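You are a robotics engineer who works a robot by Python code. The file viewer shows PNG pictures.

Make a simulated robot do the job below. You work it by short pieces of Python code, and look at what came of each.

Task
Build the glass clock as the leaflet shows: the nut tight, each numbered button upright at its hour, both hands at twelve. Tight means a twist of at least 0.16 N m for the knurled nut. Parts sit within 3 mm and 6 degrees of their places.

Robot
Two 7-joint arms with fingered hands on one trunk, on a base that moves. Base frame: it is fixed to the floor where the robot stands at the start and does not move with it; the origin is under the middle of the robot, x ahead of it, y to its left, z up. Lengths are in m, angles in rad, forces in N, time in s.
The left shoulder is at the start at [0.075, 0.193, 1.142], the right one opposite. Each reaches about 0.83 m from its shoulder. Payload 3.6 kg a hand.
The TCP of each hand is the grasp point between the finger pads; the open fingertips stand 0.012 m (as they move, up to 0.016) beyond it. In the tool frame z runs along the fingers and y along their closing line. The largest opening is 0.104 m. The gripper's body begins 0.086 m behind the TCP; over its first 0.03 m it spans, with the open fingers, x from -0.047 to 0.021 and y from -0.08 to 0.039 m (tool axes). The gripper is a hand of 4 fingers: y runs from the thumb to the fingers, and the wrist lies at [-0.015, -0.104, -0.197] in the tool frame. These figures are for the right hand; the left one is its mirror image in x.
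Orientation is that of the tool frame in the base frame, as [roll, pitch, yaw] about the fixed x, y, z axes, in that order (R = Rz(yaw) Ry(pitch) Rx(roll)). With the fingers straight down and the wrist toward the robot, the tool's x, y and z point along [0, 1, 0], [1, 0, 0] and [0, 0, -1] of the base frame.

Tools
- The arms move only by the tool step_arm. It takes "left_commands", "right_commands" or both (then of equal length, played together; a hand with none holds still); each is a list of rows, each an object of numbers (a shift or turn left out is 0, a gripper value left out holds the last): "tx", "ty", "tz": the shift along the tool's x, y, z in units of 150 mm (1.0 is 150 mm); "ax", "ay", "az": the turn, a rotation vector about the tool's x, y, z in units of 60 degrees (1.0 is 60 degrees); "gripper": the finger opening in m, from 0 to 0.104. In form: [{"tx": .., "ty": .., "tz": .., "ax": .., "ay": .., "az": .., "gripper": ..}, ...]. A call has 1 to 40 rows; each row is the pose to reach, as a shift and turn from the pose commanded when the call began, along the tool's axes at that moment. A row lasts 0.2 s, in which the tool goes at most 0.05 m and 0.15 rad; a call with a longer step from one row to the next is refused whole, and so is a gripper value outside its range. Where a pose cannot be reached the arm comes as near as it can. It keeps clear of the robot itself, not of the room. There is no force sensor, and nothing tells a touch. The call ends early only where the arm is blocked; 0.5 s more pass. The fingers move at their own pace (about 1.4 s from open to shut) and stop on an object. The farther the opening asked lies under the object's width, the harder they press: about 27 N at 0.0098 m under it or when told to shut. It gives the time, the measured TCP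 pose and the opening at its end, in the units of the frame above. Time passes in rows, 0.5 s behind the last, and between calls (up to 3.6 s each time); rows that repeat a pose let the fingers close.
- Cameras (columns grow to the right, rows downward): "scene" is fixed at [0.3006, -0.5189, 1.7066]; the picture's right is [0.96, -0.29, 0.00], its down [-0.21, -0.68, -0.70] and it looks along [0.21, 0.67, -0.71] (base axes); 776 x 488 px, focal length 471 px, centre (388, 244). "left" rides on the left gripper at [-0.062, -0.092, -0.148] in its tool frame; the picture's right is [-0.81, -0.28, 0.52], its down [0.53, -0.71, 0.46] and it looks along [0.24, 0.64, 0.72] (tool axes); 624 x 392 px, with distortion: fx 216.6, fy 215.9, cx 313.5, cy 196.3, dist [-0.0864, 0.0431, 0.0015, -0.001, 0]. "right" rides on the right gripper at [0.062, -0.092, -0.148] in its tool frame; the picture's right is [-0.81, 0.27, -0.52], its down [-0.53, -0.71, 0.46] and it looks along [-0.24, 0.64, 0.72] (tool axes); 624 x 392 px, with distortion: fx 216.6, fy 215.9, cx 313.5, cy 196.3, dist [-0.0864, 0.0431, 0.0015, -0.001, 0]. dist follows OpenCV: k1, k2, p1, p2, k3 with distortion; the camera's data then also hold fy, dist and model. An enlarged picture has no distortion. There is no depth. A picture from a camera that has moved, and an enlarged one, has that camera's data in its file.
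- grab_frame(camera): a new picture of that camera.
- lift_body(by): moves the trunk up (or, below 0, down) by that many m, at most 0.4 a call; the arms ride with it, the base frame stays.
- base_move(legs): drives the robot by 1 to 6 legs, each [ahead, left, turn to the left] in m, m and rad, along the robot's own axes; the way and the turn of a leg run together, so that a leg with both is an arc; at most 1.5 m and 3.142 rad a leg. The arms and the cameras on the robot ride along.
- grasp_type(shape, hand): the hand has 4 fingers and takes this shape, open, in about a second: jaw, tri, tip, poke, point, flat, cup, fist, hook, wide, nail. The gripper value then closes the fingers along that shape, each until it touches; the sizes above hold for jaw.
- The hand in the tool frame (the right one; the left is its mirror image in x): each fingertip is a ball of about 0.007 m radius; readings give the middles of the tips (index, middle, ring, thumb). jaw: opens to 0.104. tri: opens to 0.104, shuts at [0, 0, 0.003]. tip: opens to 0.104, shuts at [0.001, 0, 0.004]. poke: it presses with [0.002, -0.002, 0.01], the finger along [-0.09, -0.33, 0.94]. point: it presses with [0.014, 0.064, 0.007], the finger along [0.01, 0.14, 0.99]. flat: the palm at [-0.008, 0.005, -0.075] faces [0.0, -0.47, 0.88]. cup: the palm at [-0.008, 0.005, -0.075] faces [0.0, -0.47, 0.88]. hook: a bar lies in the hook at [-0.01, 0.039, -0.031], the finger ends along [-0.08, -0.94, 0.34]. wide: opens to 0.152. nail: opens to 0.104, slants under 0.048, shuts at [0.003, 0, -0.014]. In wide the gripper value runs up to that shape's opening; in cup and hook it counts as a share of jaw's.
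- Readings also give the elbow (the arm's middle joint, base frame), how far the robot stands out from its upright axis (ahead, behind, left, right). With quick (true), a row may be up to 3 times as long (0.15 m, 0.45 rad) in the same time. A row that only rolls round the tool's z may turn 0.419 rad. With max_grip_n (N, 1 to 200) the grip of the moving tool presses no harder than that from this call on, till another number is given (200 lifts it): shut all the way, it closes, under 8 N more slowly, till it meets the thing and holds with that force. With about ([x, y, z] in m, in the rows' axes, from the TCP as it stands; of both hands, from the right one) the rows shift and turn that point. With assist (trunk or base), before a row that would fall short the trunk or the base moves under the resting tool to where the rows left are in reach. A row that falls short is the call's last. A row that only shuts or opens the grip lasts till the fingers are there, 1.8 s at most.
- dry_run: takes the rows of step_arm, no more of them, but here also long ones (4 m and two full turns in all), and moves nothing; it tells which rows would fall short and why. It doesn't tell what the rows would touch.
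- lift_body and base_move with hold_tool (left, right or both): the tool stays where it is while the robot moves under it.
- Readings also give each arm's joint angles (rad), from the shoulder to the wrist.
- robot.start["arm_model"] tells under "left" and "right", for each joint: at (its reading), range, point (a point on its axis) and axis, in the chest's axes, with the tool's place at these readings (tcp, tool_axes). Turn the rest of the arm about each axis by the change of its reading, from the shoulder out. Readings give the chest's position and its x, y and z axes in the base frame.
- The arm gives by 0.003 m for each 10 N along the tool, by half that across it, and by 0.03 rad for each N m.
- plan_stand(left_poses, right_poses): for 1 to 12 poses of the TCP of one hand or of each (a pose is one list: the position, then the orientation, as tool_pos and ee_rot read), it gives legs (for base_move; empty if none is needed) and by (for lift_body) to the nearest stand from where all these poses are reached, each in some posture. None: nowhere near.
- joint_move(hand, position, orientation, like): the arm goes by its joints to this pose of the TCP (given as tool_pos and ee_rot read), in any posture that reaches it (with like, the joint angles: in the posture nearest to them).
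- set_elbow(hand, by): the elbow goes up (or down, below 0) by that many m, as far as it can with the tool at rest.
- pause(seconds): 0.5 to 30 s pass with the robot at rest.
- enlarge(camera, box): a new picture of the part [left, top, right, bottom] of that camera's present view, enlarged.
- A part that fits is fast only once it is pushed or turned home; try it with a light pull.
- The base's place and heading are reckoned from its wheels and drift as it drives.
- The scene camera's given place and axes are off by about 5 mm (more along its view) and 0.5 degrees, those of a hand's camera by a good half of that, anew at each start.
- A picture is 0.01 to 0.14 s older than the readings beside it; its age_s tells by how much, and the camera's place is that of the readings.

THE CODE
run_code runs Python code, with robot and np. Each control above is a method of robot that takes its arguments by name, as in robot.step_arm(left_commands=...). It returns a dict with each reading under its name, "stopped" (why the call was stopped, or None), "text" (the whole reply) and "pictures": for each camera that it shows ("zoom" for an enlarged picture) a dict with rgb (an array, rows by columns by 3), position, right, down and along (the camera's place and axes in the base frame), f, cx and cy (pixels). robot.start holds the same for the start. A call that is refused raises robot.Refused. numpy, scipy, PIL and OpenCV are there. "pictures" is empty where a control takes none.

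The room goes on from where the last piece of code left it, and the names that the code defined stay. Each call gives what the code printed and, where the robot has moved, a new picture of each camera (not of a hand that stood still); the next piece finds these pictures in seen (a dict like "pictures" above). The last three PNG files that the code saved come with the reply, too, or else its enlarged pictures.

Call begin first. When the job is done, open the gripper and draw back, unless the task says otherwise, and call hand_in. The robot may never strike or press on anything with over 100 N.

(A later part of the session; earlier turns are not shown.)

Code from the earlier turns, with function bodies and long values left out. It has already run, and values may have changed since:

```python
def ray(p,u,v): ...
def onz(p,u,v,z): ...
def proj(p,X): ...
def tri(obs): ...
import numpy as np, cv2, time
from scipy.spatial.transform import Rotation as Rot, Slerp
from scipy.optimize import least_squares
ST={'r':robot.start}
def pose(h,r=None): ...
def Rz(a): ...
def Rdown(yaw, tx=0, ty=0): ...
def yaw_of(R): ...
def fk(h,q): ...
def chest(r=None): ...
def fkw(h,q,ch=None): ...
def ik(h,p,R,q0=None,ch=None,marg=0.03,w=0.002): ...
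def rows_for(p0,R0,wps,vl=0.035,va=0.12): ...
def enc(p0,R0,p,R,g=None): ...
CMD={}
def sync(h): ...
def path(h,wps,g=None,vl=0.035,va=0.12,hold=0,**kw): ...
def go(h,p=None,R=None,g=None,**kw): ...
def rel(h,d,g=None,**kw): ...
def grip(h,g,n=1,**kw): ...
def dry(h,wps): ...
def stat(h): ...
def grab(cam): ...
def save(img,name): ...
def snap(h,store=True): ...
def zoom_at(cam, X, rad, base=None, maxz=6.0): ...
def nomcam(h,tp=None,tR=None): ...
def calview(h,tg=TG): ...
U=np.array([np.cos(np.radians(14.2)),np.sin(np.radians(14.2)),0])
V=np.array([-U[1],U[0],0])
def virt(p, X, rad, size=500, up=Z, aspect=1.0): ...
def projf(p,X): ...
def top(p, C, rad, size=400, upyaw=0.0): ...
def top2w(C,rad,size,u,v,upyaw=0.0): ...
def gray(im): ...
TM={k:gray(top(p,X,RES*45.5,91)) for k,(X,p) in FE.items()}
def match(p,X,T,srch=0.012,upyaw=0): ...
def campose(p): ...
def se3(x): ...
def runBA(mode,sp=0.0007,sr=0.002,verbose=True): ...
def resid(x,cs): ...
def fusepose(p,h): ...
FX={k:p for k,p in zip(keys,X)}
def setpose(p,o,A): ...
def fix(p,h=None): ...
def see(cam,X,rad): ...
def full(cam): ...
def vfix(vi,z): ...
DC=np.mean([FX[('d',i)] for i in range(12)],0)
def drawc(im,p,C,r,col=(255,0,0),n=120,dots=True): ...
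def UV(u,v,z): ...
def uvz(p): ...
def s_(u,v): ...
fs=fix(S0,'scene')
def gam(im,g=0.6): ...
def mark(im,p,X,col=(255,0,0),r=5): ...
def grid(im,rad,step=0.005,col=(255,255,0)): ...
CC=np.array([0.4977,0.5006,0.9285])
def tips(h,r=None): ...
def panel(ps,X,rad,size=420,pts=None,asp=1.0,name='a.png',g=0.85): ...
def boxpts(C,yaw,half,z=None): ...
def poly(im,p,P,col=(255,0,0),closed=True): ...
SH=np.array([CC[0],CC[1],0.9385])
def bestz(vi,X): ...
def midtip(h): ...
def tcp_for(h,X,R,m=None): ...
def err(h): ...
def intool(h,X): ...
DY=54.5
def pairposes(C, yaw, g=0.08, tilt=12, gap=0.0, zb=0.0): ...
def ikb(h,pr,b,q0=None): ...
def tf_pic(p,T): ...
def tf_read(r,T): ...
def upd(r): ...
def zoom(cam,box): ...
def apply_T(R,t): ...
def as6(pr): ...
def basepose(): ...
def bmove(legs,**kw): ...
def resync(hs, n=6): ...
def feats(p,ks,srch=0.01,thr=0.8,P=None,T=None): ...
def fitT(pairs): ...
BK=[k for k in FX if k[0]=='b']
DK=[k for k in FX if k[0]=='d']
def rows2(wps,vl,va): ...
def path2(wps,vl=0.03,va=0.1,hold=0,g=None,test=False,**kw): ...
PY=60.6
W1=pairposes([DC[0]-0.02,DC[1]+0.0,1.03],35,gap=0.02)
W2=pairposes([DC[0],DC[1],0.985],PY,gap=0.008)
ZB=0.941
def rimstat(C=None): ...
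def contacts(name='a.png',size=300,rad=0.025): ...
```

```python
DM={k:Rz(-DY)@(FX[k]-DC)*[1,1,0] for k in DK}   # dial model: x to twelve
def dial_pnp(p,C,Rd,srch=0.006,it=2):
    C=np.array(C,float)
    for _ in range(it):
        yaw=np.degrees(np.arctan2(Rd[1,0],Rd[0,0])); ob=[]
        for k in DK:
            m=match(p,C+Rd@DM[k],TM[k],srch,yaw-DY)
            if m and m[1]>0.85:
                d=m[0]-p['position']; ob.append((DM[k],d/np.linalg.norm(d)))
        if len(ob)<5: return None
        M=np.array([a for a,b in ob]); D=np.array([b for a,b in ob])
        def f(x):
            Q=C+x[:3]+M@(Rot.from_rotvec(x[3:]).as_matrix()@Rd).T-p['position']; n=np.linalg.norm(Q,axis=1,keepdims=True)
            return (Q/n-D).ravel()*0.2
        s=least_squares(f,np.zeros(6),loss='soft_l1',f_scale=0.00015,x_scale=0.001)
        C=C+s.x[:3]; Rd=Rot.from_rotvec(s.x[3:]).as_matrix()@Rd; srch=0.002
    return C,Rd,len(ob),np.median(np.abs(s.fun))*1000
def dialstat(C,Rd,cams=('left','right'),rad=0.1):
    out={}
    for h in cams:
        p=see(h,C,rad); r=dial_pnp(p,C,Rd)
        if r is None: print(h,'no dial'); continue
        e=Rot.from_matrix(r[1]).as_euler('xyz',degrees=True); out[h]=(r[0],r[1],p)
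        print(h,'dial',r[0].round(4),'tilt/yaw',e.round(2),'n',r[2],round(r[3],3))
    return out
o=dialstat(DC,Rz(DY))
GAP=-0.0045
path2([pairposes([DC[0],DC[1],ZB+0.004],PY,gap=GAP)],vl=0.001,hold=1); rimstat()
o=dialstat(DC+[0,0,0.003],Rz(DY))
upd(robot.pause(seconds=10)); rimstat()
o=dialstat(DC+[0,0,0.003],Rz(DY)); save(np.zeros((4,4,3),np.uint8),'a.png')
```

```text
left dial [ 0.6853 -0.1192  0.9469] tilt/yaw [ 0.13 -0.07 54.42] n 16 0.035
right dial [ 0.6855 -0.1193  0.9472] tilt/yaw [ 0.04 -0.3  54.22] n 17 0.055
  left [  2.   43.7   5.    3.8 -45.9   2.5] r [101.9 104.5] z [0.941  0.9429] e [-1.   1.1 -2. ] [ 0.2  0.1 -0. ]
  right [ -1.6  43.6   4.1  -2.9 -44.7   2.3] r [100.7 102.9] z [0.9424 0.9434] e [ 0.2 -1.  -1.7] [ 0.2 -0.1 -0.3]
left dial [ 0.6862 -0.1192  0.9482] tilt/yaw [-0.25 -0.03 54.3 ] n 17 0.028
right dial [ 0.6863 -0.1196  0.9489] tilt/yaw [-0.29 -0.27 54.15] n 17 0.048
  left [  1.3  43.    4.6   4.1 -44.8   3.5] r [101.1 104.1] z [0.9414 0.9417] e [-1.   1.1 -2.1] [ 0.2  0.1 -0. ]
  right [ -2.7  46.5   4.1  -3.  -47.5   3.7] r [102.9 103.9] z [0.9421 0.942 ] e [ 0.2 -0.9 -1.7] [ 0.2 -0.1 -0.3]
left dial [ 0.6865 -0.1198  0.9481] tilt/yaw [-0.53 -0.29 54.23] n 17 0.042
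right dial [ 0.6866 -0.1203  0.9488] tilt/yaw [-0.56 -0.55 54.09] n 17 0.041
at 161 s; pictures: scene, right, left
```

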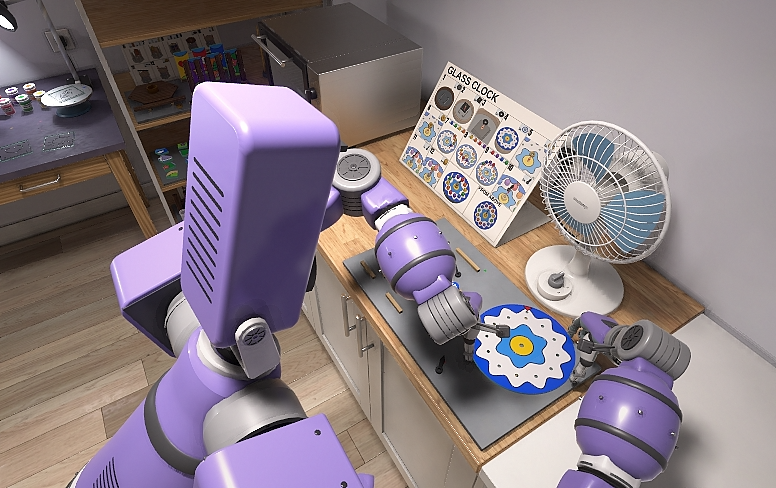

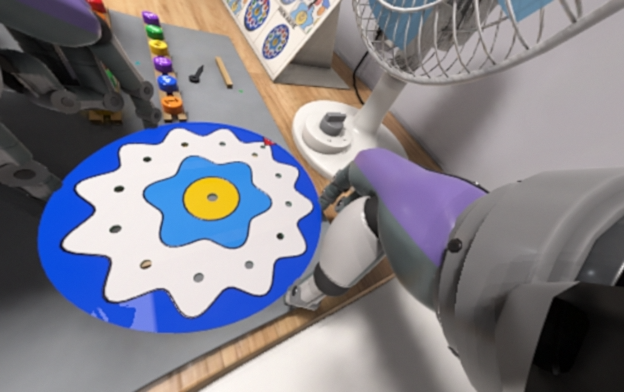

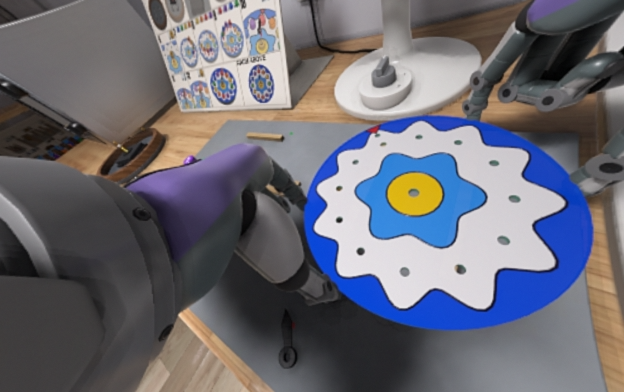

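```python
path2([pairposes([DC[0],DC[1],ZB+0.008],PY,gap=GAP)],vl=0.001,hold=1); rimstat()
o=dialstat(DC+[0,0,0.005],Rz(DY))
for i in range(3):
    upd(robot.pause(seconds=10)); rimstat(); print(ST['r']['left_grip_width'],ST['r']['right_grip_width'])
    o=dialstat(o['left'][0],Rz(DY))
contacts()
```

```text
left [  1.3  43.    4.6   3.7 -44.5   4.1] r [102.  104.8] z [0.9462 0.9461] e [-2.2  1.4 -1.3] [ 0.1  0.1 -0. ]
  right [ -1.   45.2   4.6  -2.6 -45.8   3. ] r [101.9 104.3] z [0.9464 0.9472] e [ 1.3 -1.8 -1.3] [ 0.2 -0.1 -0.3]
left dial [ 0.6857 -0.1198  0.9527] tilt/yaw [-0.52 -0.25 54.24] n 17 0.03
right dial [ 0.6867 -0.1209  0.9529] tilt/yaw [-0.6  -0.54 54.09] n 17 0.047
  left [  1.3  43.    4.6   4.  -44.9   4.1] r [102.1 105.3] z [0.9461 0.9459] e [-2.3  1.4 -1.4] [ 0.1  0.1 -0. ]
  right [ -1.   45.2   4.6  -3.4 -46.2   2.7] r [101.3 104.7] z [0.9459 0.9468] e [ 0.7 -1.6 -1.8] [ 0.2 -0.1 -0.3]
0.0827 0.0786
left dial [ 0.6856 -0.12    0.9525] tilt/yaw [-0.47 -0.15 54.14] n 17 0.031
right dial [ 0.6869 -0.1213  0.9526] tilt/yaw [-0.59 -0.35 53.98] n 17 0.042
  left [  1.3  43.    4.6   4.  -44.9   4.1] r [102.1 105.3] z [0.9461 0.9459] e [-2.3  1.4 -1.4] [ 0.1  0.1 -0. ]
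  right [ -1.   45.2   4.6  -3.4 -46.2   2.7] r [101.3 104.7] z [0.9459 0.9468] e [ 0.7 -1.6 -1.8] [ 0.2 -0.1 -0.3]
0.0827 0.0786
left dial [ 0.6855 -0.12    0.9525] tilt/yaw [-0.46 -0.15 54.14] n 17 0.039
right dial [ 0.6869 -0.1213  0.9526] tilt/yaw [-0.6  -0.35 53.98] n 17 0.039
  left [  1.3  43.    4.6   4.  -44.9   4.1] r [102.1 105.3] z [0.9461 0.9459] e [-2.3  1.4 -1.4] [ 0.1  0.1 -0. ]
  right [ -1.   45.2   4.6  -3.4 -46.2   2.7] r [101.3 104.7] z [0.9459 0.9468] e [ 0.7 -1.6 -1.8] [ 0.2 -0.1 -0.3]
0.0827 0.0786
left dial [ 0.6855 -0.12    0.9525] tilt/yaw [-0.46 -0.15 54.14] n 17 0.04
right dial [ 0.6869 -0.1213  0.9526] tilt/yaw [-0.6  -0.35 53.98] n 17 0.04
at 192 s; pictures: scene, right, left, a.png
```

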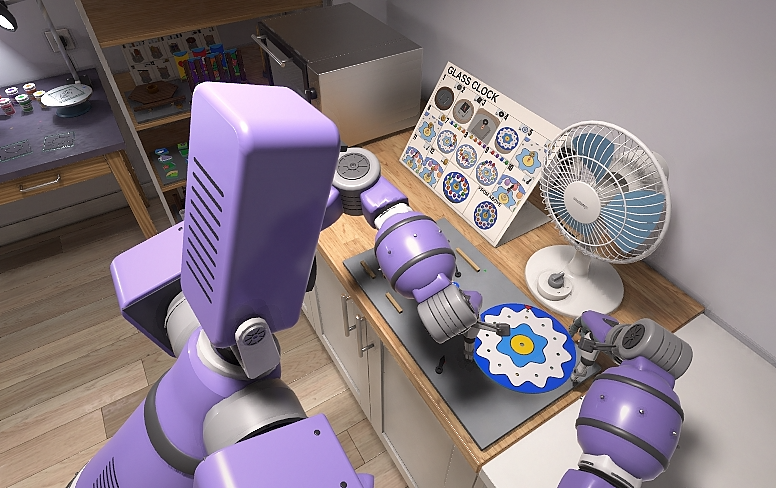

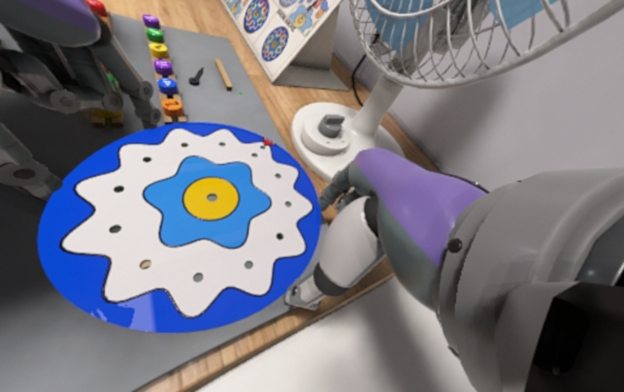

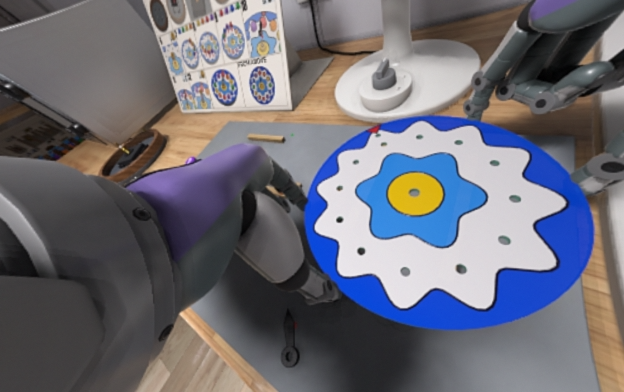

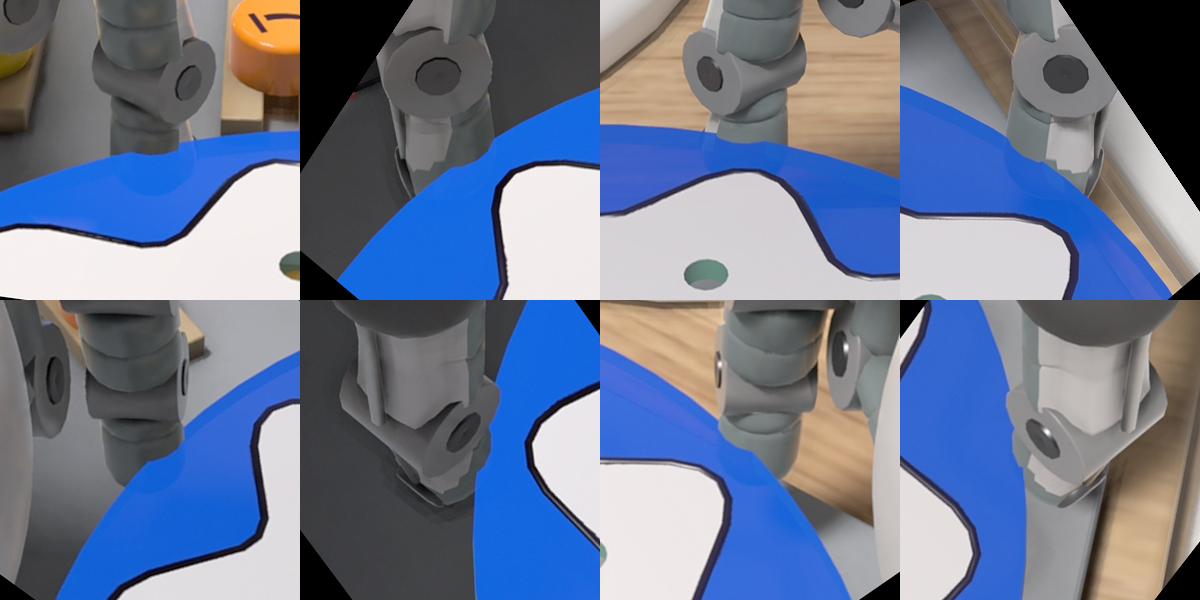

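```python
HP={'C':np.array([DC[0],DC[1],ZB+0.008]),'yaw':PY,'tilt':np.zeros(3),'gap':GAP}
def pairT(C,yaw,tl,gap):
    P=pairposes(C,yaw,gap=gap); T=Rot.from_rotvec(np.radians(tl)).as_matrix()
    return {h:(C+T@(P[h][0]-C),T@P[h][1]) for h in P}
def carry(C=None,yaw=None,tilt=None,gap=None,vl=0.008,va=1.0,test=False,hold=1,smooth=True):
    C=HP['C'] if C is None else np.array(C,float); yaw=HP['yaw'] if yaw is None else yaw
    tilt=HP['tilt'] if tilt is None else np.array(tilt,float); gap=HP['gap'] if gap is None else gap
    n=max(1,int(np.ceil(max(np.linalg.norm(C-HP['C'])/vl,abs(yaw-HP['yaw'])/va,abs(gap-HP['gap'])/0.001))))
    ss=np.arange(1,n+1)/n
    if smooth and n>4: ss=(1-np.cos(np.pi*ss))/2
    # keep whatever fixed offset lies between the hands' commands and the model
    P0=pairT(HP['C'],HP['yaw'],HP['tilt'],HP['gap']); D={h:(P0[h][1].T@(CMD[h][0]-P0[h][0]),P0[h][1].T@CMD[h][1]) for h in P0}
    W=[]
    for s in ss:
        P=pairT(HP['C']+s*(C-HP['C']),HP['yaw']+s*(yaw-HP['yaw']),HP['tilt']+s*(tilt-HP['tilt']),HP['gap']+s*(gap-HP['gap']))
        W.append({h:(P[h][0]+P[h][1]@D[h][0],P[h][1]@D[h][1]) for h in P})
    r=path2(W,vl=0.045,va=0.14,hold=hold,test=test)
    if not test: HP.update(C=C,yaw=yaw,tilt=tilt,gap=gap)
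    return r
def dialnow():
    return dialstat(HP['C']+[-0.002,-0.002,0.0035],Rz(HP['yaw']-6.5))
print(carry(UV(0.60,-0.2,0.965),46.5,test=True))
carry(HP['C']+[0,0,0.012],vl=0.002); rimstat(HP['C']); o=dialnow(); print(HP)
save(np.zeros((4,4,3),np.uint8),'a.png')
```

```text
every row is in reach
left fingertips at the last pose, as now bent (base frame): [[0.6, 0.042, 0.963], [0.553, 0.023, 1.024], [0.54, 0.034, 1.027], [0.537, -0.02, 0.963]]
right fingertips at the last pose, as now bent (base frame): [[0.73, -0.08, 0.964], [0.71, -0.129, 1.013], [0.721, -0.143, 1.018], [0.668, -0.148, 0.964]]
  left [  1.3  43.5   4.8   3.7 -44.3   2.4] r [101.4 105. ] z [0.9588 0.9606] e [-2.3  0.4 -0.5] [ 0.1  0.1 -0. ]
  right [ -1.   45.2   4.6  -3.4 -46.2   2.7] r [100.7 103.6] z [0.9572 0.9583] e [ 0.2 -0.6 -2.4] [ 0.2  0.  -0.2]
left dial [ 0.6865 -0.1208  0.9647] tilt/yaw [-0.11 -0.35 54.15] n 17 0.034
right dial [ 0.6866 -0.1199  0.964 ] tilt/yaw [-0.26 -0.59 53.96] n 17 0.049
{'C': array([ 0.688 , -0.1186,  0.961 ]), 'yaw': 60.6, 'tilt': array([0., 0., 0.]), 'gap': -0.0045}
at 194 s; pictures: scene, right, left
```

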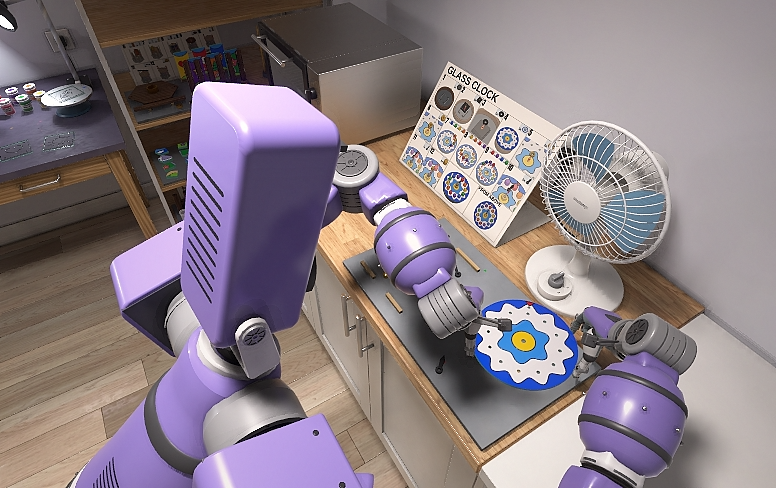

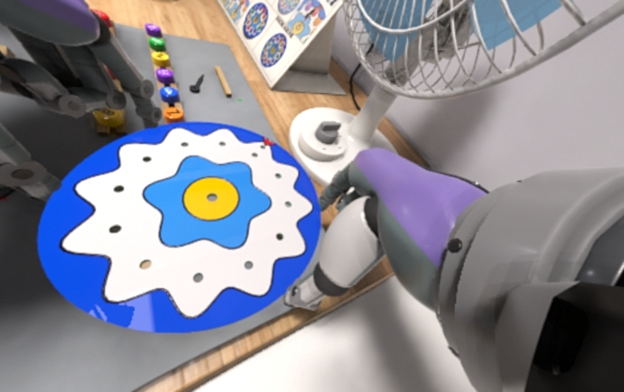

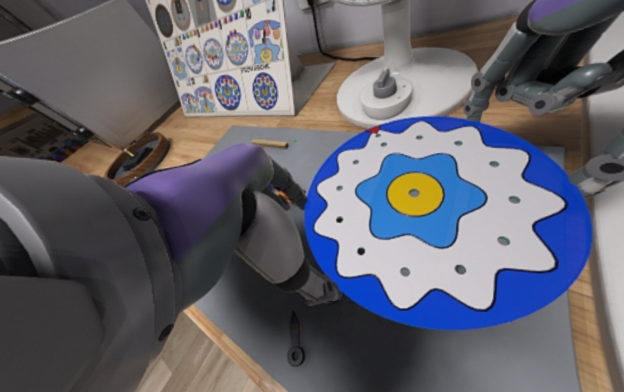

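```python
carry(UV(0.62,-0.284,0.961),46.5,vl=0.004,va=0.7); rimstat(HP['C']); o=dialnow()
def bcarry(legs):
    m0={h:pose(h) for h in CMD}; c0_={h:CMD[h] for h in CMD}
    b0,B0=basepose(); r=bmove(legs); b1,B1=basepose(); D=B1@B0.T
    HP['C']=D@(HP['C']-b0)+b1; HP['yaw']+=np.degrees(np.arctan2(D[1,0],D[0,0]))
    return r
t0=ST['r']['t']; r=bcarry([[0,0.02,0]]); print(r['t']-t0,r['robot x, y, heading'],r['text'][:100]); rimstat(HP['C']); o=dialnow()
save(np.zeros((4,4,3),np.uint8),'a.png')
```

```text
left [  1.   45.8   3.7   3.5 -48.1   2.3] r [102.6 105.1] z [0.9589 0.9599] e [-0.3  1.9 -1.4] [0.  0.1 0. ]
  right [ -1.2  46.1   4.1  -3.4 -46.2   2.7] r [101.4 104.8] z [0.9576 0.9588] e [ 0.2 -1.4 -2.2] [-0.2 -0.   0.3]
left dial [ 0.6688 -0.124   0.9643] tilt/yaw [-0.15 -0.31 40.1 ] n 18 0.038
right dial [ 0.6686 -0.1248  0.9632] tilt/yaw [-0.24 -0.5  39.94] n 17 0.048
1.1999999999999886 [0.1239, -0.1508, 0.244] t: 200.2
left_tool_pos: [0.6033, -0.0443, 0.9642]
left_ee_rot: [-3.141, 0.208, 2.381]
left_grip_widt
  left [  1.   45.8   3.7   3.5 -48.1   2.3] r [102.6 107.5] z [0.9603 0.9613] e [-3.1  0.9 -0. ] [ 0.   0.1 -0. ]
  right [ -1.2  46.1   4.1  -3.4 -46.2   2.7] r [ 99.6 105. ] z [0.9584 0.9596] e [-2.  -2.5 -1.4] [-0.2 -0.   0.2]
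left dial [ 0.6621 -0.1044  0.9648] tilt/yaw [-0.08 -0.31 39.92] n 17 0.037
right dial [ 0.6631 -0.105   0.9633] tilt/yaw [-0.21 -0.44 39.84] n 17 0.049
at 200 s; pictures: scene, right, left
```

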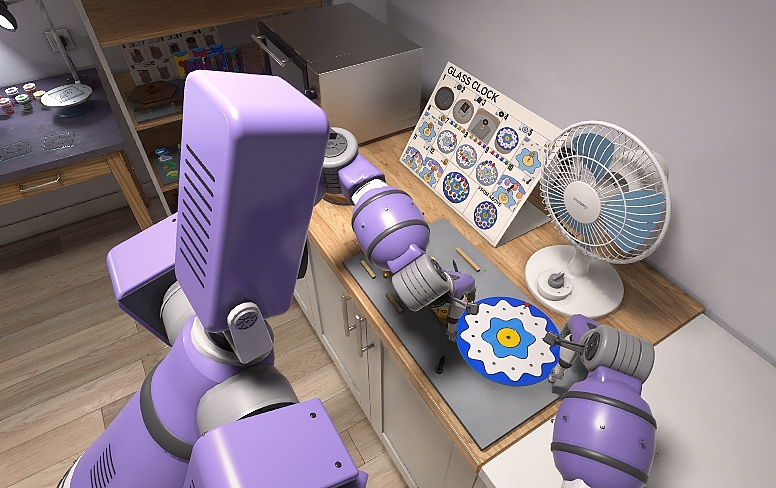

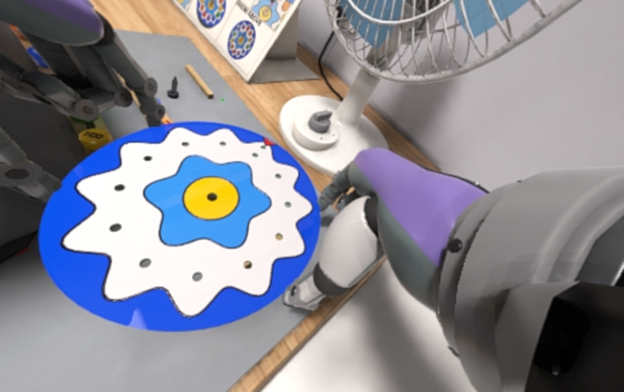

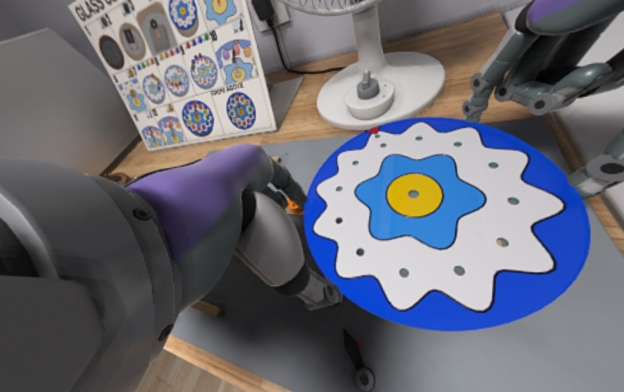

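```python
carry(HP['C']-0.022*U+0.03*V+[0,0,0.005],vl=0.005); rimstat(HP['C'])
for i in range(2):
    t0=ST['r']['t']; r=bcarry([[0,0.165,0]]); print(r['t']-t0,r['robot x, y, heading']); rimstat(HP['C']); o=dialnow(); print(uvz(HP['C']))
save(np.zeros((4,4,3),np.uint8),'a.png')
```

```text
left [  1.   45.8   3.7   3.5 -48.1   2.3] r [101.1 106.1] z [0.9641 0.9649] e [-1.9 -0.1 -1.3] [ 0.1 -0.  -0.2]
  right [ -1.2  46.1   4.1  -1.9 -47.1   3. ] r [100.9 105.2] z [0.963  0.9642] e [-0.9 -3.2 -1.8] [-0.2 -0.   0.2]
2.4000000000000057 [0.0799, 0.0097, 0.246]
  left [  1.   45.8   3.7   3.5 -48.1   2.3] r [ 99.8 102.2] z [0.9653 0.9663] e [ 2.2 -0.1 -0. ] [ 0.   0.2 -0.2]
  right [ -1.2  46.1   4.1  -1.9 -47.1   3. ] r [105.2 106.6] z [0.963  0.9642] e [ 3.4 -3.4 -1.8] [-0.3 -0.1  0. ]
left dial [0.5945 0.0797 0.9684] tilt/yaw [-0.04 -0.2  39.97] n 18 0.035
right dial [0.5947 0.0791 0.9674] tilt/yaw [-0.08 -0.45 39.89] n 17 0.047
[ 0.5962 -0.0658  0.966 ]
2.3000000000000114 [0.0411, 0.1712, 0.251]
  left [  1.   45.8   3.7   3.5 -48.1   2.3] r [ 99.9 103. ] z [0.9635 0.9643] e [ 1.6 -0.  -1.9] [ 0.2  0.1 -0.4]
  right [ -1.2  46.1   4.1  -3.4 -47.2   3.2] r [104.3 108.5] z [0.9639 0.9643] e [ 1.9 -4.7 -1.1] [-0.1 -0.2 -0.2]
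left dial [0.554  0.2426 0.968 ] tilt/yaw [ 0.11 -0.26 40.11] n 17 0.034
right dial [0.5547 0.242  0.9678] tilt/yaw [-0.12 -0.41 39.99] n 17 0.049
[0.5982 0.1029 0.966 ]
at 207 s; pictures: scene, right, left
```

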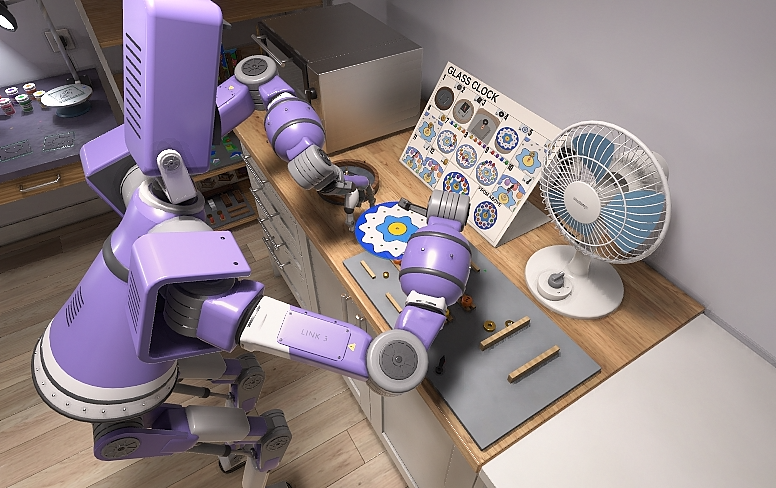

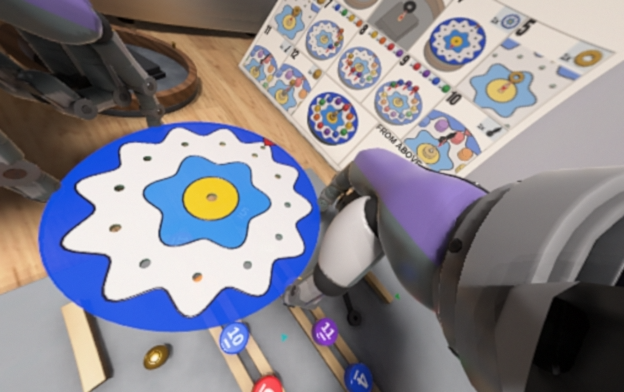

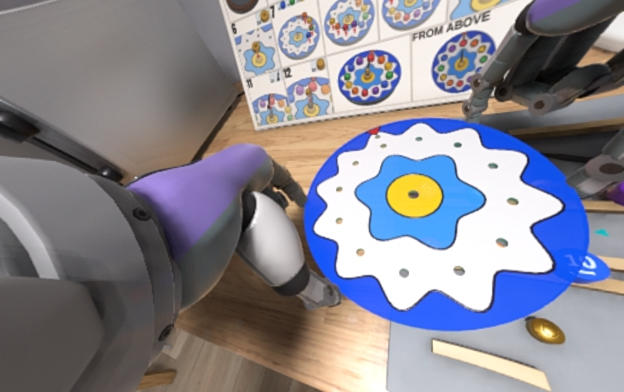

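```python
d=np.array([0.0019,-0.0026,0])
for h in CMD: CMD[h]=(CMD[h][0]+d,CMD[h][1])
HP['C']=HP['C']+d
pr=see('right',FX[('b',10)],0.08); f=feats(pr,BK,srch=0.015); print([(k,((FX[k]-y)*1000).round(1),round(s,2)) for k,y,s in f])
ps_=see('scene',HP['C'],0.1); rs=dial_pnp(ps_,o['left'][0],o['left'][1],srch=0.012); 
print(rs[0],Rot.from_matrix(rs[1]).as_euler('xyz',degrees=True),rs[2:])
Cd=(o['left'][0]+o['right'][0])/2
ff=feats(ps_,DK,0.012,0.8,P={k:Cd+o['left'][1]@DM[k] for k in DK},T=TM); print(len(ff))
yaw=40.05; prs=[]
for k in DK:
    X=Cd+Rz(yaw)@DM[k]; m=match(ps_,X,TM[k],0.012,yaw-DY)
    if m and m[1]>0.85: prs.append((X,m[0]))
R,t,x,e=fitT(prs); print(len(prs),x,e)
save(ps_['rgb'],'a.png')
```

```text
[(('b', 5), array([ 0.6, -3.9,  0. ]), 0.86), (('b', 9), array([ 0.7, -4. ,  0. ]), 0.95), (('b', 11), array([ 0.4, -4. ,  0. ]), 0.99), (('b', 10), array([ 0.4, -3.9,  0. ]), 0.98), (('b', 4), array([ 5.3, 13.2,  0. ]), 1.0)]
[0.5554 0.2386 0.9675] [-0.2393 -0.3871 39.8824] (10, np.float64(0.004292461957755567))
12
11 [ 0.0008 -0.0043  0.0833] 0.00019100117789734583
at 207 s; pictures: a.png
```

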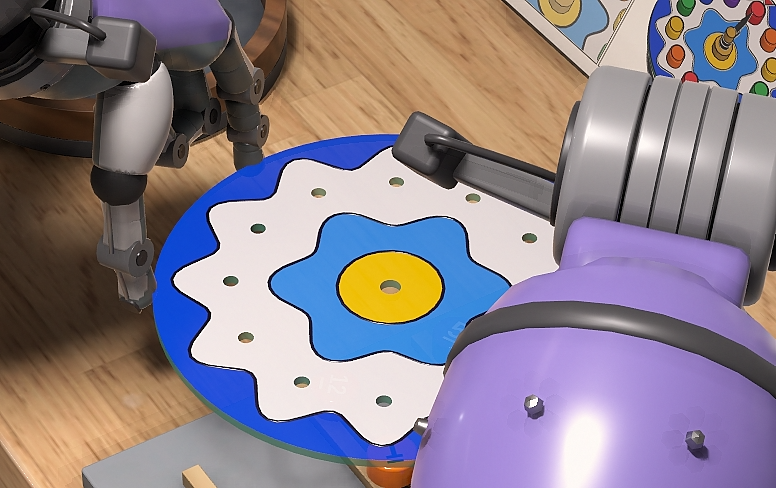

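```python
def applyT_all(R,t):
    apply_T(R,t); HP['C']=R@HP['C']+t; HP['yaw']+=np.degrees(np.arctan2(R[1,0],R[0,0]))
applyT_all(np.eye(3),np.array([0.0007,-0.0041,0]))
o=dialnow()
def topR(p,C,Rm,rad,size):
    s=2*rad/size; uu,vv=np.meshgrid(np.arange(size)-(size-1)/2,np.arange(size)-(size-1)/2)
    Pn=np.array(C)-uu.reshape(-1,1)*s*Rm[:,1]-vv.reshape(-1,1)*s*Rm[:,0]
    m=projf(p,Pn).reshape(size,size,2).astype(np.float32)
    return cv2.remap(p['rgb'],m[...,0],m[...,1],cv2.INTER_CUBIC)
def circfit(p,C,Rm,r0,dr=0.0012,fixr=False,angs=None,sign=0,it=2,chan=None):
    # fit a circle in the plane (C,Rm) to the strongest colour edge along radial lines
    C=np.array(C,float); a=np.radians(np.arange(0,360,4) if angs is None else np.array(angs)); img=p['rgb'].astype(np.float32)
    for _ in range(it):
        rr=r0+np.linspace(-dr,dr,49); D=np.cos(a)[:,None]*Rm[:,0]+np.sin(a)[:,None]*Rm[:,1]
        Pn=C+rr[None,:,None]*D[:,None,:]; m=projf(p,Pn.reshape(-1,3)).reshape(len(a),-1,2).astype(np.float32)
        S=cv2.remap(img,m[...,0],m[...,1],cv2.INTER_CUBIC); S=cv2.GaussianBlur(S,(0,0),sigmaX=max(1,0.00012/(dr/24)),sigmaY=0.5)
        G=np.gradient(S,axis=1)
        G=np.linalg.norm(G,axis=2) if sign==0 else sign*(G@np.array(chan if chan is not None else [1,1,1.]))
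        j=G[:,2:-2].argmax(1)+2; i=np.arange(len(a)); den=G[i,j-1]-2*G[i,j]+G[i,j+1]
        jj=j+np.clip(0.5*(G[i,j-1]-G[i,j+1])/np.where(den==0,-1,den),-.5,.5); re=np.interp(jj,np.arange(49),rr)
        w=np.minimum(G[i,j]/max(np.median(G[i,j]),1e-6),1).clip(0)
        x,y=re*np.cos(a),re*np.sin(a)
        s=least_squares(lambda q:w*(np.hypot(x-q[0],y-q[1])-(r0 if fixr else q[2])),[0,0,r0],loss='cauchy',f_scale=0.0001,x_scale=0.001)
        C=C+s.x[0]*Rm[:,0]+s.x[1]*Rm[:,1]; r0=r0 if fixr else s.x[2]; dr=max(dr*0.6,0.0005)
    return C,r0,np.mean(np.abs(s.fun)<0.00015)
HOLES={}
for h in ('left','right'):
    C,Rd,p=o[h]; res={}
    for nm,xy,r in [('c',(0,0),0.0043),('pin',(0.082,0),0.003)]+[(i,(0.066*np.cos(np.radians(30*i)),-0.066*np.sin(np.radians(30*i))),0.0032) for i in range(1,13)]:
        c,rr,q=circfit(p,C+Rd@[*xy,0],Rd,r,sign=1); m=Rd.T@(c-C); res[nm]=(m,rr,q)
    HOLES[h]=res
for nm in HOLES['left']:
    print(nm,*[f"{(HOLES[h][nm][0][:2]*1000).round(2)} r{HOLES[h][nm][1]*1000:.2f} q{HOLES[h][nm][2]:.2f}" for h in HOLES])
print(carry(np.r_[HP['C'][:2],0.992],test=True)[:60])
save(np.zeros((4,4,3),np.uint8),'a.png')
```

```text
left dial [0.5547 0.2385 0.968 ] tilt/yaw [ 0.09 -0.26 40.1 ] n 17 0.033
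right dial [0.5553 0.238  0.9678] tilt/yaw [-0.09 -0.44 40.02] n 17 0.045
c [0.32 0.15] r4.21 q0.98 [0.24 0.1 ] r4.20 q0.94
pin [82.16  0.01] r2.80 q0.77 [82.   -0.12] r2.67 q0.78
1 [ 57.36 -32.98] r3.14 q0.98 [ 57.4  -32.97] r3.06 q0.77
2 [ 33.21 -57.16] r3.15 q0.99 [ 33.17 -57.13] r3.10 q0.90
3 [  0.16 -65.96] r3.17 q1.00 [  0.23 -65.96] r3.13 q0.98
4 [-32.91 -57.04] r3.20 q1.00 [-32.79 -57.07] r3.16 q1.00
5 [-57.02 -32.76] r3.18 q1.00 [-56.97 -32.86] r3.14 q0.99
6 [-65.8    0.32] r3.20 q1.00 [-65.8    0.22] r3.16 q1.00
7 [-56.86  33.34] r3.18 q1.00 [-56.89  33.28] r3.14 q1.00
8 [-32.66  57.41] r3.18 q1.00 [-32.65  57.43] r3.08 q0.98
9 [ 0.35 66.17] r3.15 q1.00 [ 0.34 66.11] r3.06 q0.93
10 [33.31 57.28] r3.13 q0.93 [33.33 57.19] r3.06 q0.89
11 [57.35 33.11] r3.14 q0.90 [57.35 32.95] r3.04 q0.90
12 [66.25  0.06] r3.15 q0.96 [66.13 -0.08] r3.08 q0.92
every row is in reach
left fingertips at the last pose, as n
at 207 s; pictures: scene
```

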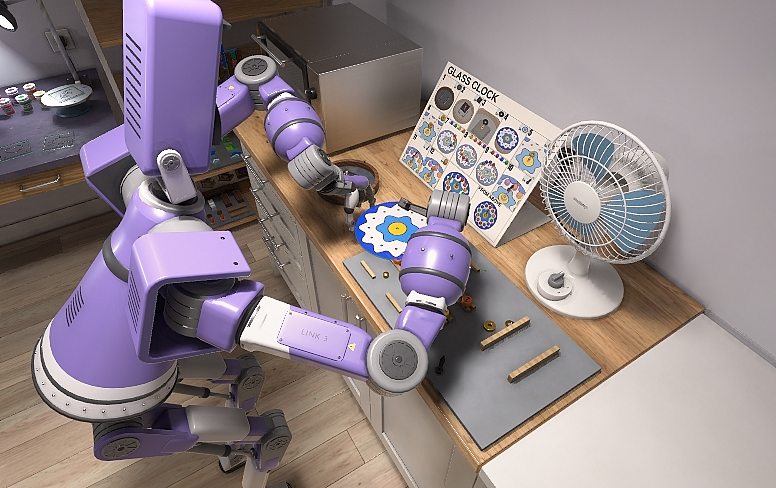

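```python
DM={k:Rz(0.12)@(v-np.array([0.00024,0.00013,0])) for k,v in DM.items()}; DY=54.38
carry(np.r_[HP['C'][:2],0.992],vl=0.004)
print(carry(np.r_[CC[:2],0.992],test=True,vl=0.01)[:400])
carry(np.r_[CC[:2]-0.14*V[:2]-0.01*U[:2],0.992],vl=0.008); rimstat(HP['C']); o=dialnow()
PIN=np.array([0.5605,0.5529,0.9474]); TIP=SH+[0,0,0.0344]
ps=[see(c,TIP,0.025) for c in ('left','right','scene')]; a=panel(ps,TIP,0.02,300,[TIP],name=None)
ps2=[see(c,PIN,0.025) for c in ('left','right','scene')]; b=panel(ps2,PIN,0.02,300,[PIN],name=None)
save(np.vstack([np.hstack([v['rgb'] for v in a]),np.hstack([v['rgb'] for v in b])]),'a.png')
```

```text
every row is in reach
left fingertips at the last pose, as now bent (base frame): [[0.47, 0.597, 0.991], [0.422, 0.574, 1.041], [0.407, 0.584, 1.045], [0.403, 0.531, 0.992]]
right fingertips at the last pose, as now bent (base frame): [[0.599, 0.473, 0.99], [0.579, 0.424, 1.04], [0.589, 0.41, 1.045], [0.536, 0.405, 0.991]]
  left [  1.   45.8   3.7   3.5 -48.1   2.3] r [103.2 105.4] z [0.9916 0.9924] e [0.  3.  0.2] [ 0.1  0.  -0.4]
  right [ -1.2  46.1   4.1  -3.4 -47.3   2.5] r [101.  104.5] z [0.9904 0.992 ] e [-0.5 -1.1 -0.3] [-0.3  0.  -0.2]
left dial [0.5202 0.3636 0.9935] tilt/yaw [ 0.05 -0.1  39.8 ] n 17 0.039
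right dial [0.5203 0.3621 0.9937] tilt/yaw [ 0.04 -0.21 39.72] n 17 0.051
at 212 s; pictures: scene, right, left, a.png
```

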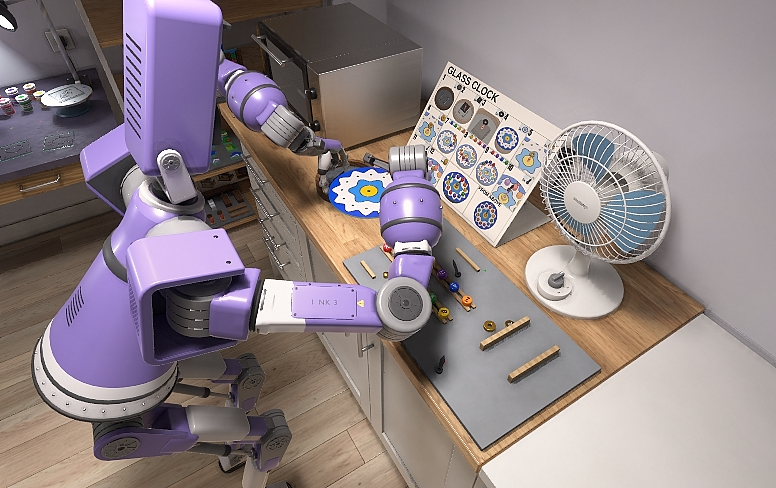

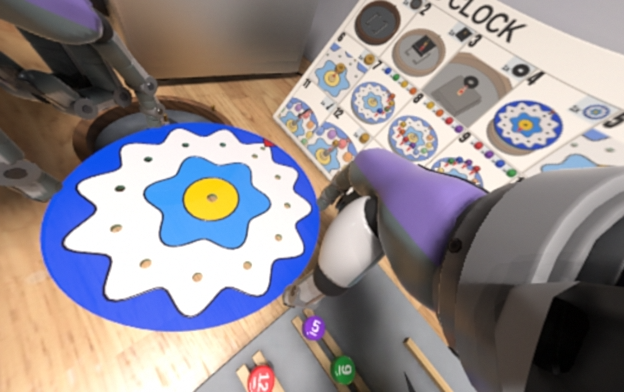

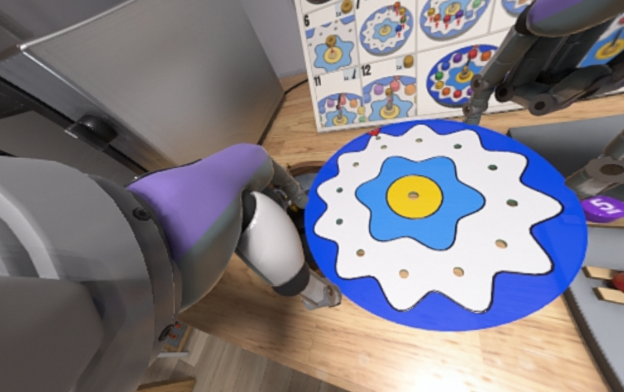

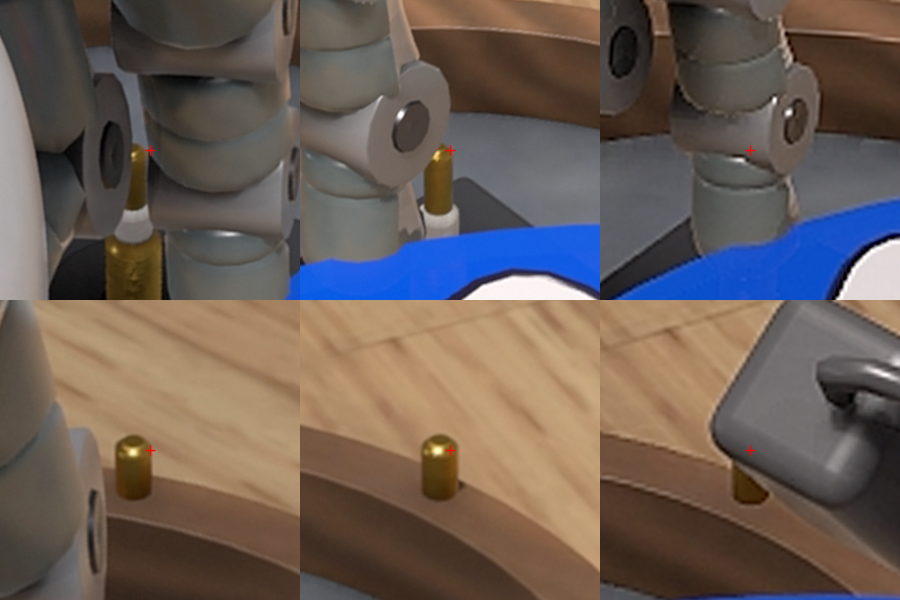

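```python
def rebase(p,Cown,Rown,Cc,Rc):
    # move picture p rigidly so that its own dial pose (Cown,Rown) falls on the common one
    D=Rc@Rown.T; o_,A=campose(p); return setpose(p,Cc+D@(o_-Cown),D@A)
def common(o):
    return np.mean([o[h][0] for h in o],0), Rot.from_matrix([o[h][1] for h in o]).mean().as_matrix()
Cc,Rc=common(o)
A=[rebase(a[i],*o[h][:2],Cc,Rc) for i,h in enumerate(('left','right'))]; B=[rebase(b[i],*o[h][:2],Cc,Rc) for i,h in enumerate(('left','right'))]
tp_,e=tri([(A[0],135,148),(A[1],139,149)]); print(tp_,e,tp_-TIP)
wh,e=tri([(A[0],133.5,218),(A[1],139,212)]); print(wh,e,wh-TIP)
pn,e=tri([(B[0],133,140),(B[1],139,140)]); print(pn,e,pn-PIN, np.degrees(np.arctan2(*(pn-tp_)[[1,0]])),np.linalg.norm((pn-tp_)[:2]))
print(Cc,Rot.from_matrix(Rc).as_euler('xyz',degrees=True),Cc-HP['C'])
```

```text
[0.4961 0.5007 0.9735] [0. 0.] [-0.0016  0.0001  0.0006]
[0.4955 0.4998 0.9624] [0.001 0.001] [-0.0022 -0.0008 -0.0105]
[0.5587 0.5531 0.9495] [0.0001 0.0001] [-0.0018  0.0002  0.0021] 39.9359620816075 0.08164747105089452
[0.5203 0.3628 0.9936] [ 0.0458 -0.153  39.7617] [-0.0021  0.0004  0.0016]
at 212 s; pictures: none, as the robot has not moved
```

```python
TIPm=tp_.copy(); PINm=pn.copy()
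goal=HP['C']+np.r_[(tp_-Cc)[:2],0]
carry(goal-0.03*V,HP['yaw']+0.18,vl=0.006); rimstat(HP['C'])
MW=np.array([0.4711,0.6386,1.03])
ps=[see('right',MW,0.09),see('scene',MW,0.09)]
_=panel(ps,MW-[0.02,0.03,0],0.09,500,None)
```

```text
left [  1.   45.8   3.7   3.5 -48.1   2.3] r [102.2 104.4] z [0.9893 0.9903] e [ 0.8  2.2 -2. ] [-0.1  0.  -0.5]
  right [ -1.2  46.1   4.1  -3.4 -47.3   2.5] r [102.7 104.8] z [0.9885 0.9899] e [ 1.2 -1.  -2.3] [-0.2 -0.  -0.4]
at 216 s; pictures: scene, right, left, a.png
```

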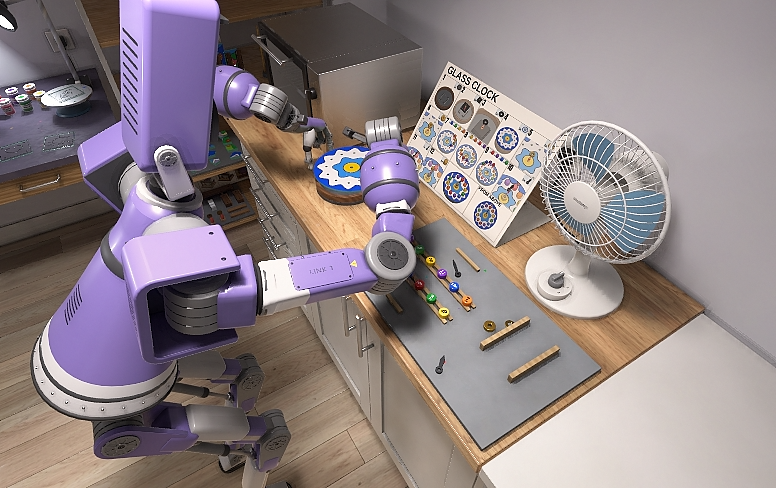

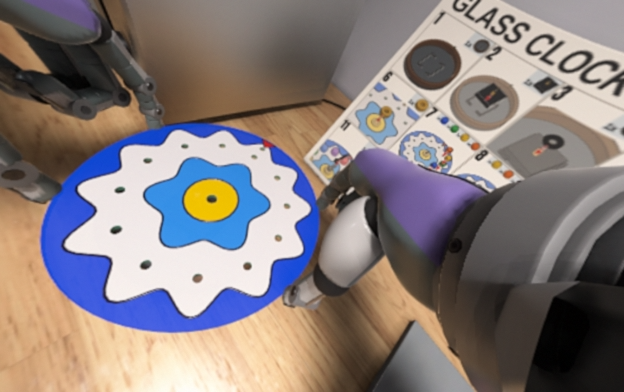

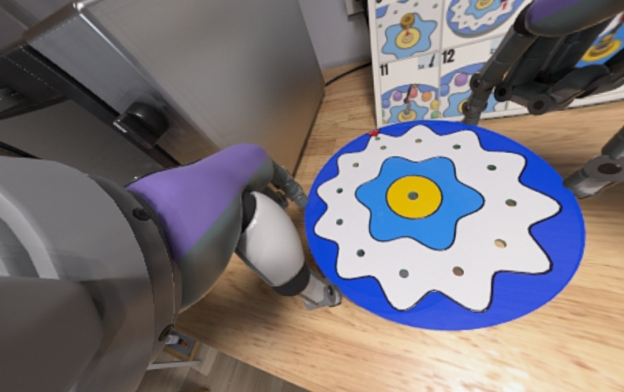

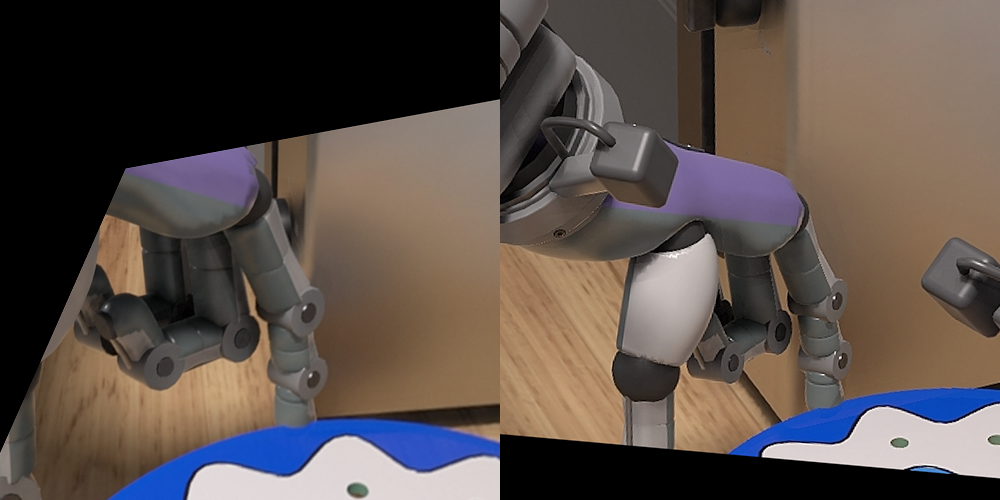

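```python
fl=full('left')
kn,e=tri([(fl,152,122),(fs,309,94)]); print('upper knob',kn,uvz(kn),e)
for n,pa,pb in [('PIP',(308,311),(337,303)),('DIP',(313,378),(342,362)),('midPIP',(238,339),(277,332)),('MCP',(255,200),(303,208))]:
    X,e=tri([(_[0],*pa),(_[1],*pb)]); print(n,uvz(X+0.03*V),e)
o_,d_=ray(fs,312,127); t=(kn@V-o_@V)/(d_@V); print('lower knob',uvz(o_+t*d_))
p,R=CMD['left']
for q in [(0.047,0.04,-0.05),(0.047,0.04,-0.1),(0.047,0.02,-0.13)]: print(uvz(p+R@q+0.03*V))
```

```text
upper knob [0.4474 0.6655 1.1057] [0.597  0.5354 1.1057] [0.0052 0.0052]
PIP [0.5982 0.4571 1.0354] [0.0004 0.0004]
DIP [0.6013 0.4593 1.0088] [0.0004 0.0004]
midPIP [0.5775 0.4615 1.0248] [0.0004 0.0004]
MCP [0.5827 0.4535 1.0763] [0.0021 0.0021]
lower knob [0.5889 0.5354 1.0106]
[0.5599 0.507  1.0344]
[0.5543 0.5157 1.0833]
[0.5341 0.5101 1.1126]
at 216 s; pictures: none, as the robot has not moved
```

```python
carry(goal,vl=0.004); o=dialnow(); Cc,Rc=common(o); print((Cc-TIPm)*1000)
carry(np.r_[HP['C'][:2],0.979],vl=0.003); rimstat(HP['C']); o=dialnow(); Cc,Rc=common(o); print((Cc-TIPm)*1000)
def holeview(o,off=(0,0,0),rad=0.008,size=360,cams=('left','right'),scene=True):
    Cc,Rc=common(o); out=[]; X=Cc+Rc@np.array(off)
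    for h in cams:
        p=see(h,X,0.02); p=rebase(p,*o[h][:2],Cc,Rc); v=virt(p,X,rad,size); v['rgb']=gam(v['rgb'],0.7); out.append(v)
    if scene:
        v=virt(see('scene',X,0.02),X,rad,size); v['rgb']=gam(v['rgb'],0.7); out.append(v)
    return out
hv=holeview(o); save(np.hstack([v['rgb'] for v in hv]),'a.png')
```

```text
left dial [0.4971 0.5002 0.9911] tilt/yaw [ 0.06 -0.09 39.97] n 17 0.035
right dial [0.4986 0.4992 0.9908] tilt/yaw [ 0.03 -0.25 39.76] n 18 0.04
[ 1.7838 -0.9838 17.4787]
  left [  0.2  46.5   3.7  -0.5 -46.6   2.2] r [102.5 100.9] z [0.9778 0.9795] e [ 0.3  2.8 -0.7] [-0.   0.  -0.6]
  right [  0.1  47.1   4.4   0.1 -48.4   3.2] r [100.  101.1] z [0.9774 0.9784] e [-0.6 -0.4 -0.6] [ 0.  -0.1 -0.3]
left no dial
right no dial
numpy/_core/fromnumeric.py:3860: RuntimeWarning: Mean of empty slice.
  return _methods._mean(a, axis=axis, dtype=dtype,
numpy/_core/_methods.py:144: RuntimeWarning: invalid value encountered in scalar divide
  ret = ret.dtype.type(ret / rcount)
Traceback (most recent call last):
  File "code61", line 3, in <module>
    carry(np.r_[HP['C'][:2],0.979],vl=0.003); rimstat(HP['C']); o=dialnow(); Cc,Rc=common(o); print((Cc-TIPm)*1000)
                                                                                   ~~~~~~^^^
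  File "code58", line 6, in common
    return np.mean([o[h][0] for h in o],0), Rot.from_matrix([o[h][1] for h in o]).mean().as_matrix()
                                            ~~~~~~~~~~~~~~~^^^^^^^^^^^^^^^^^^^^^^
ValueError: Expected `matrix` to have shape (3, 3) or (N, 3, 3), got (0,)
at 220 s; pictures: scene, right, left, 385_zoom.png, 387_zoom.png, 388_zoom.png
```

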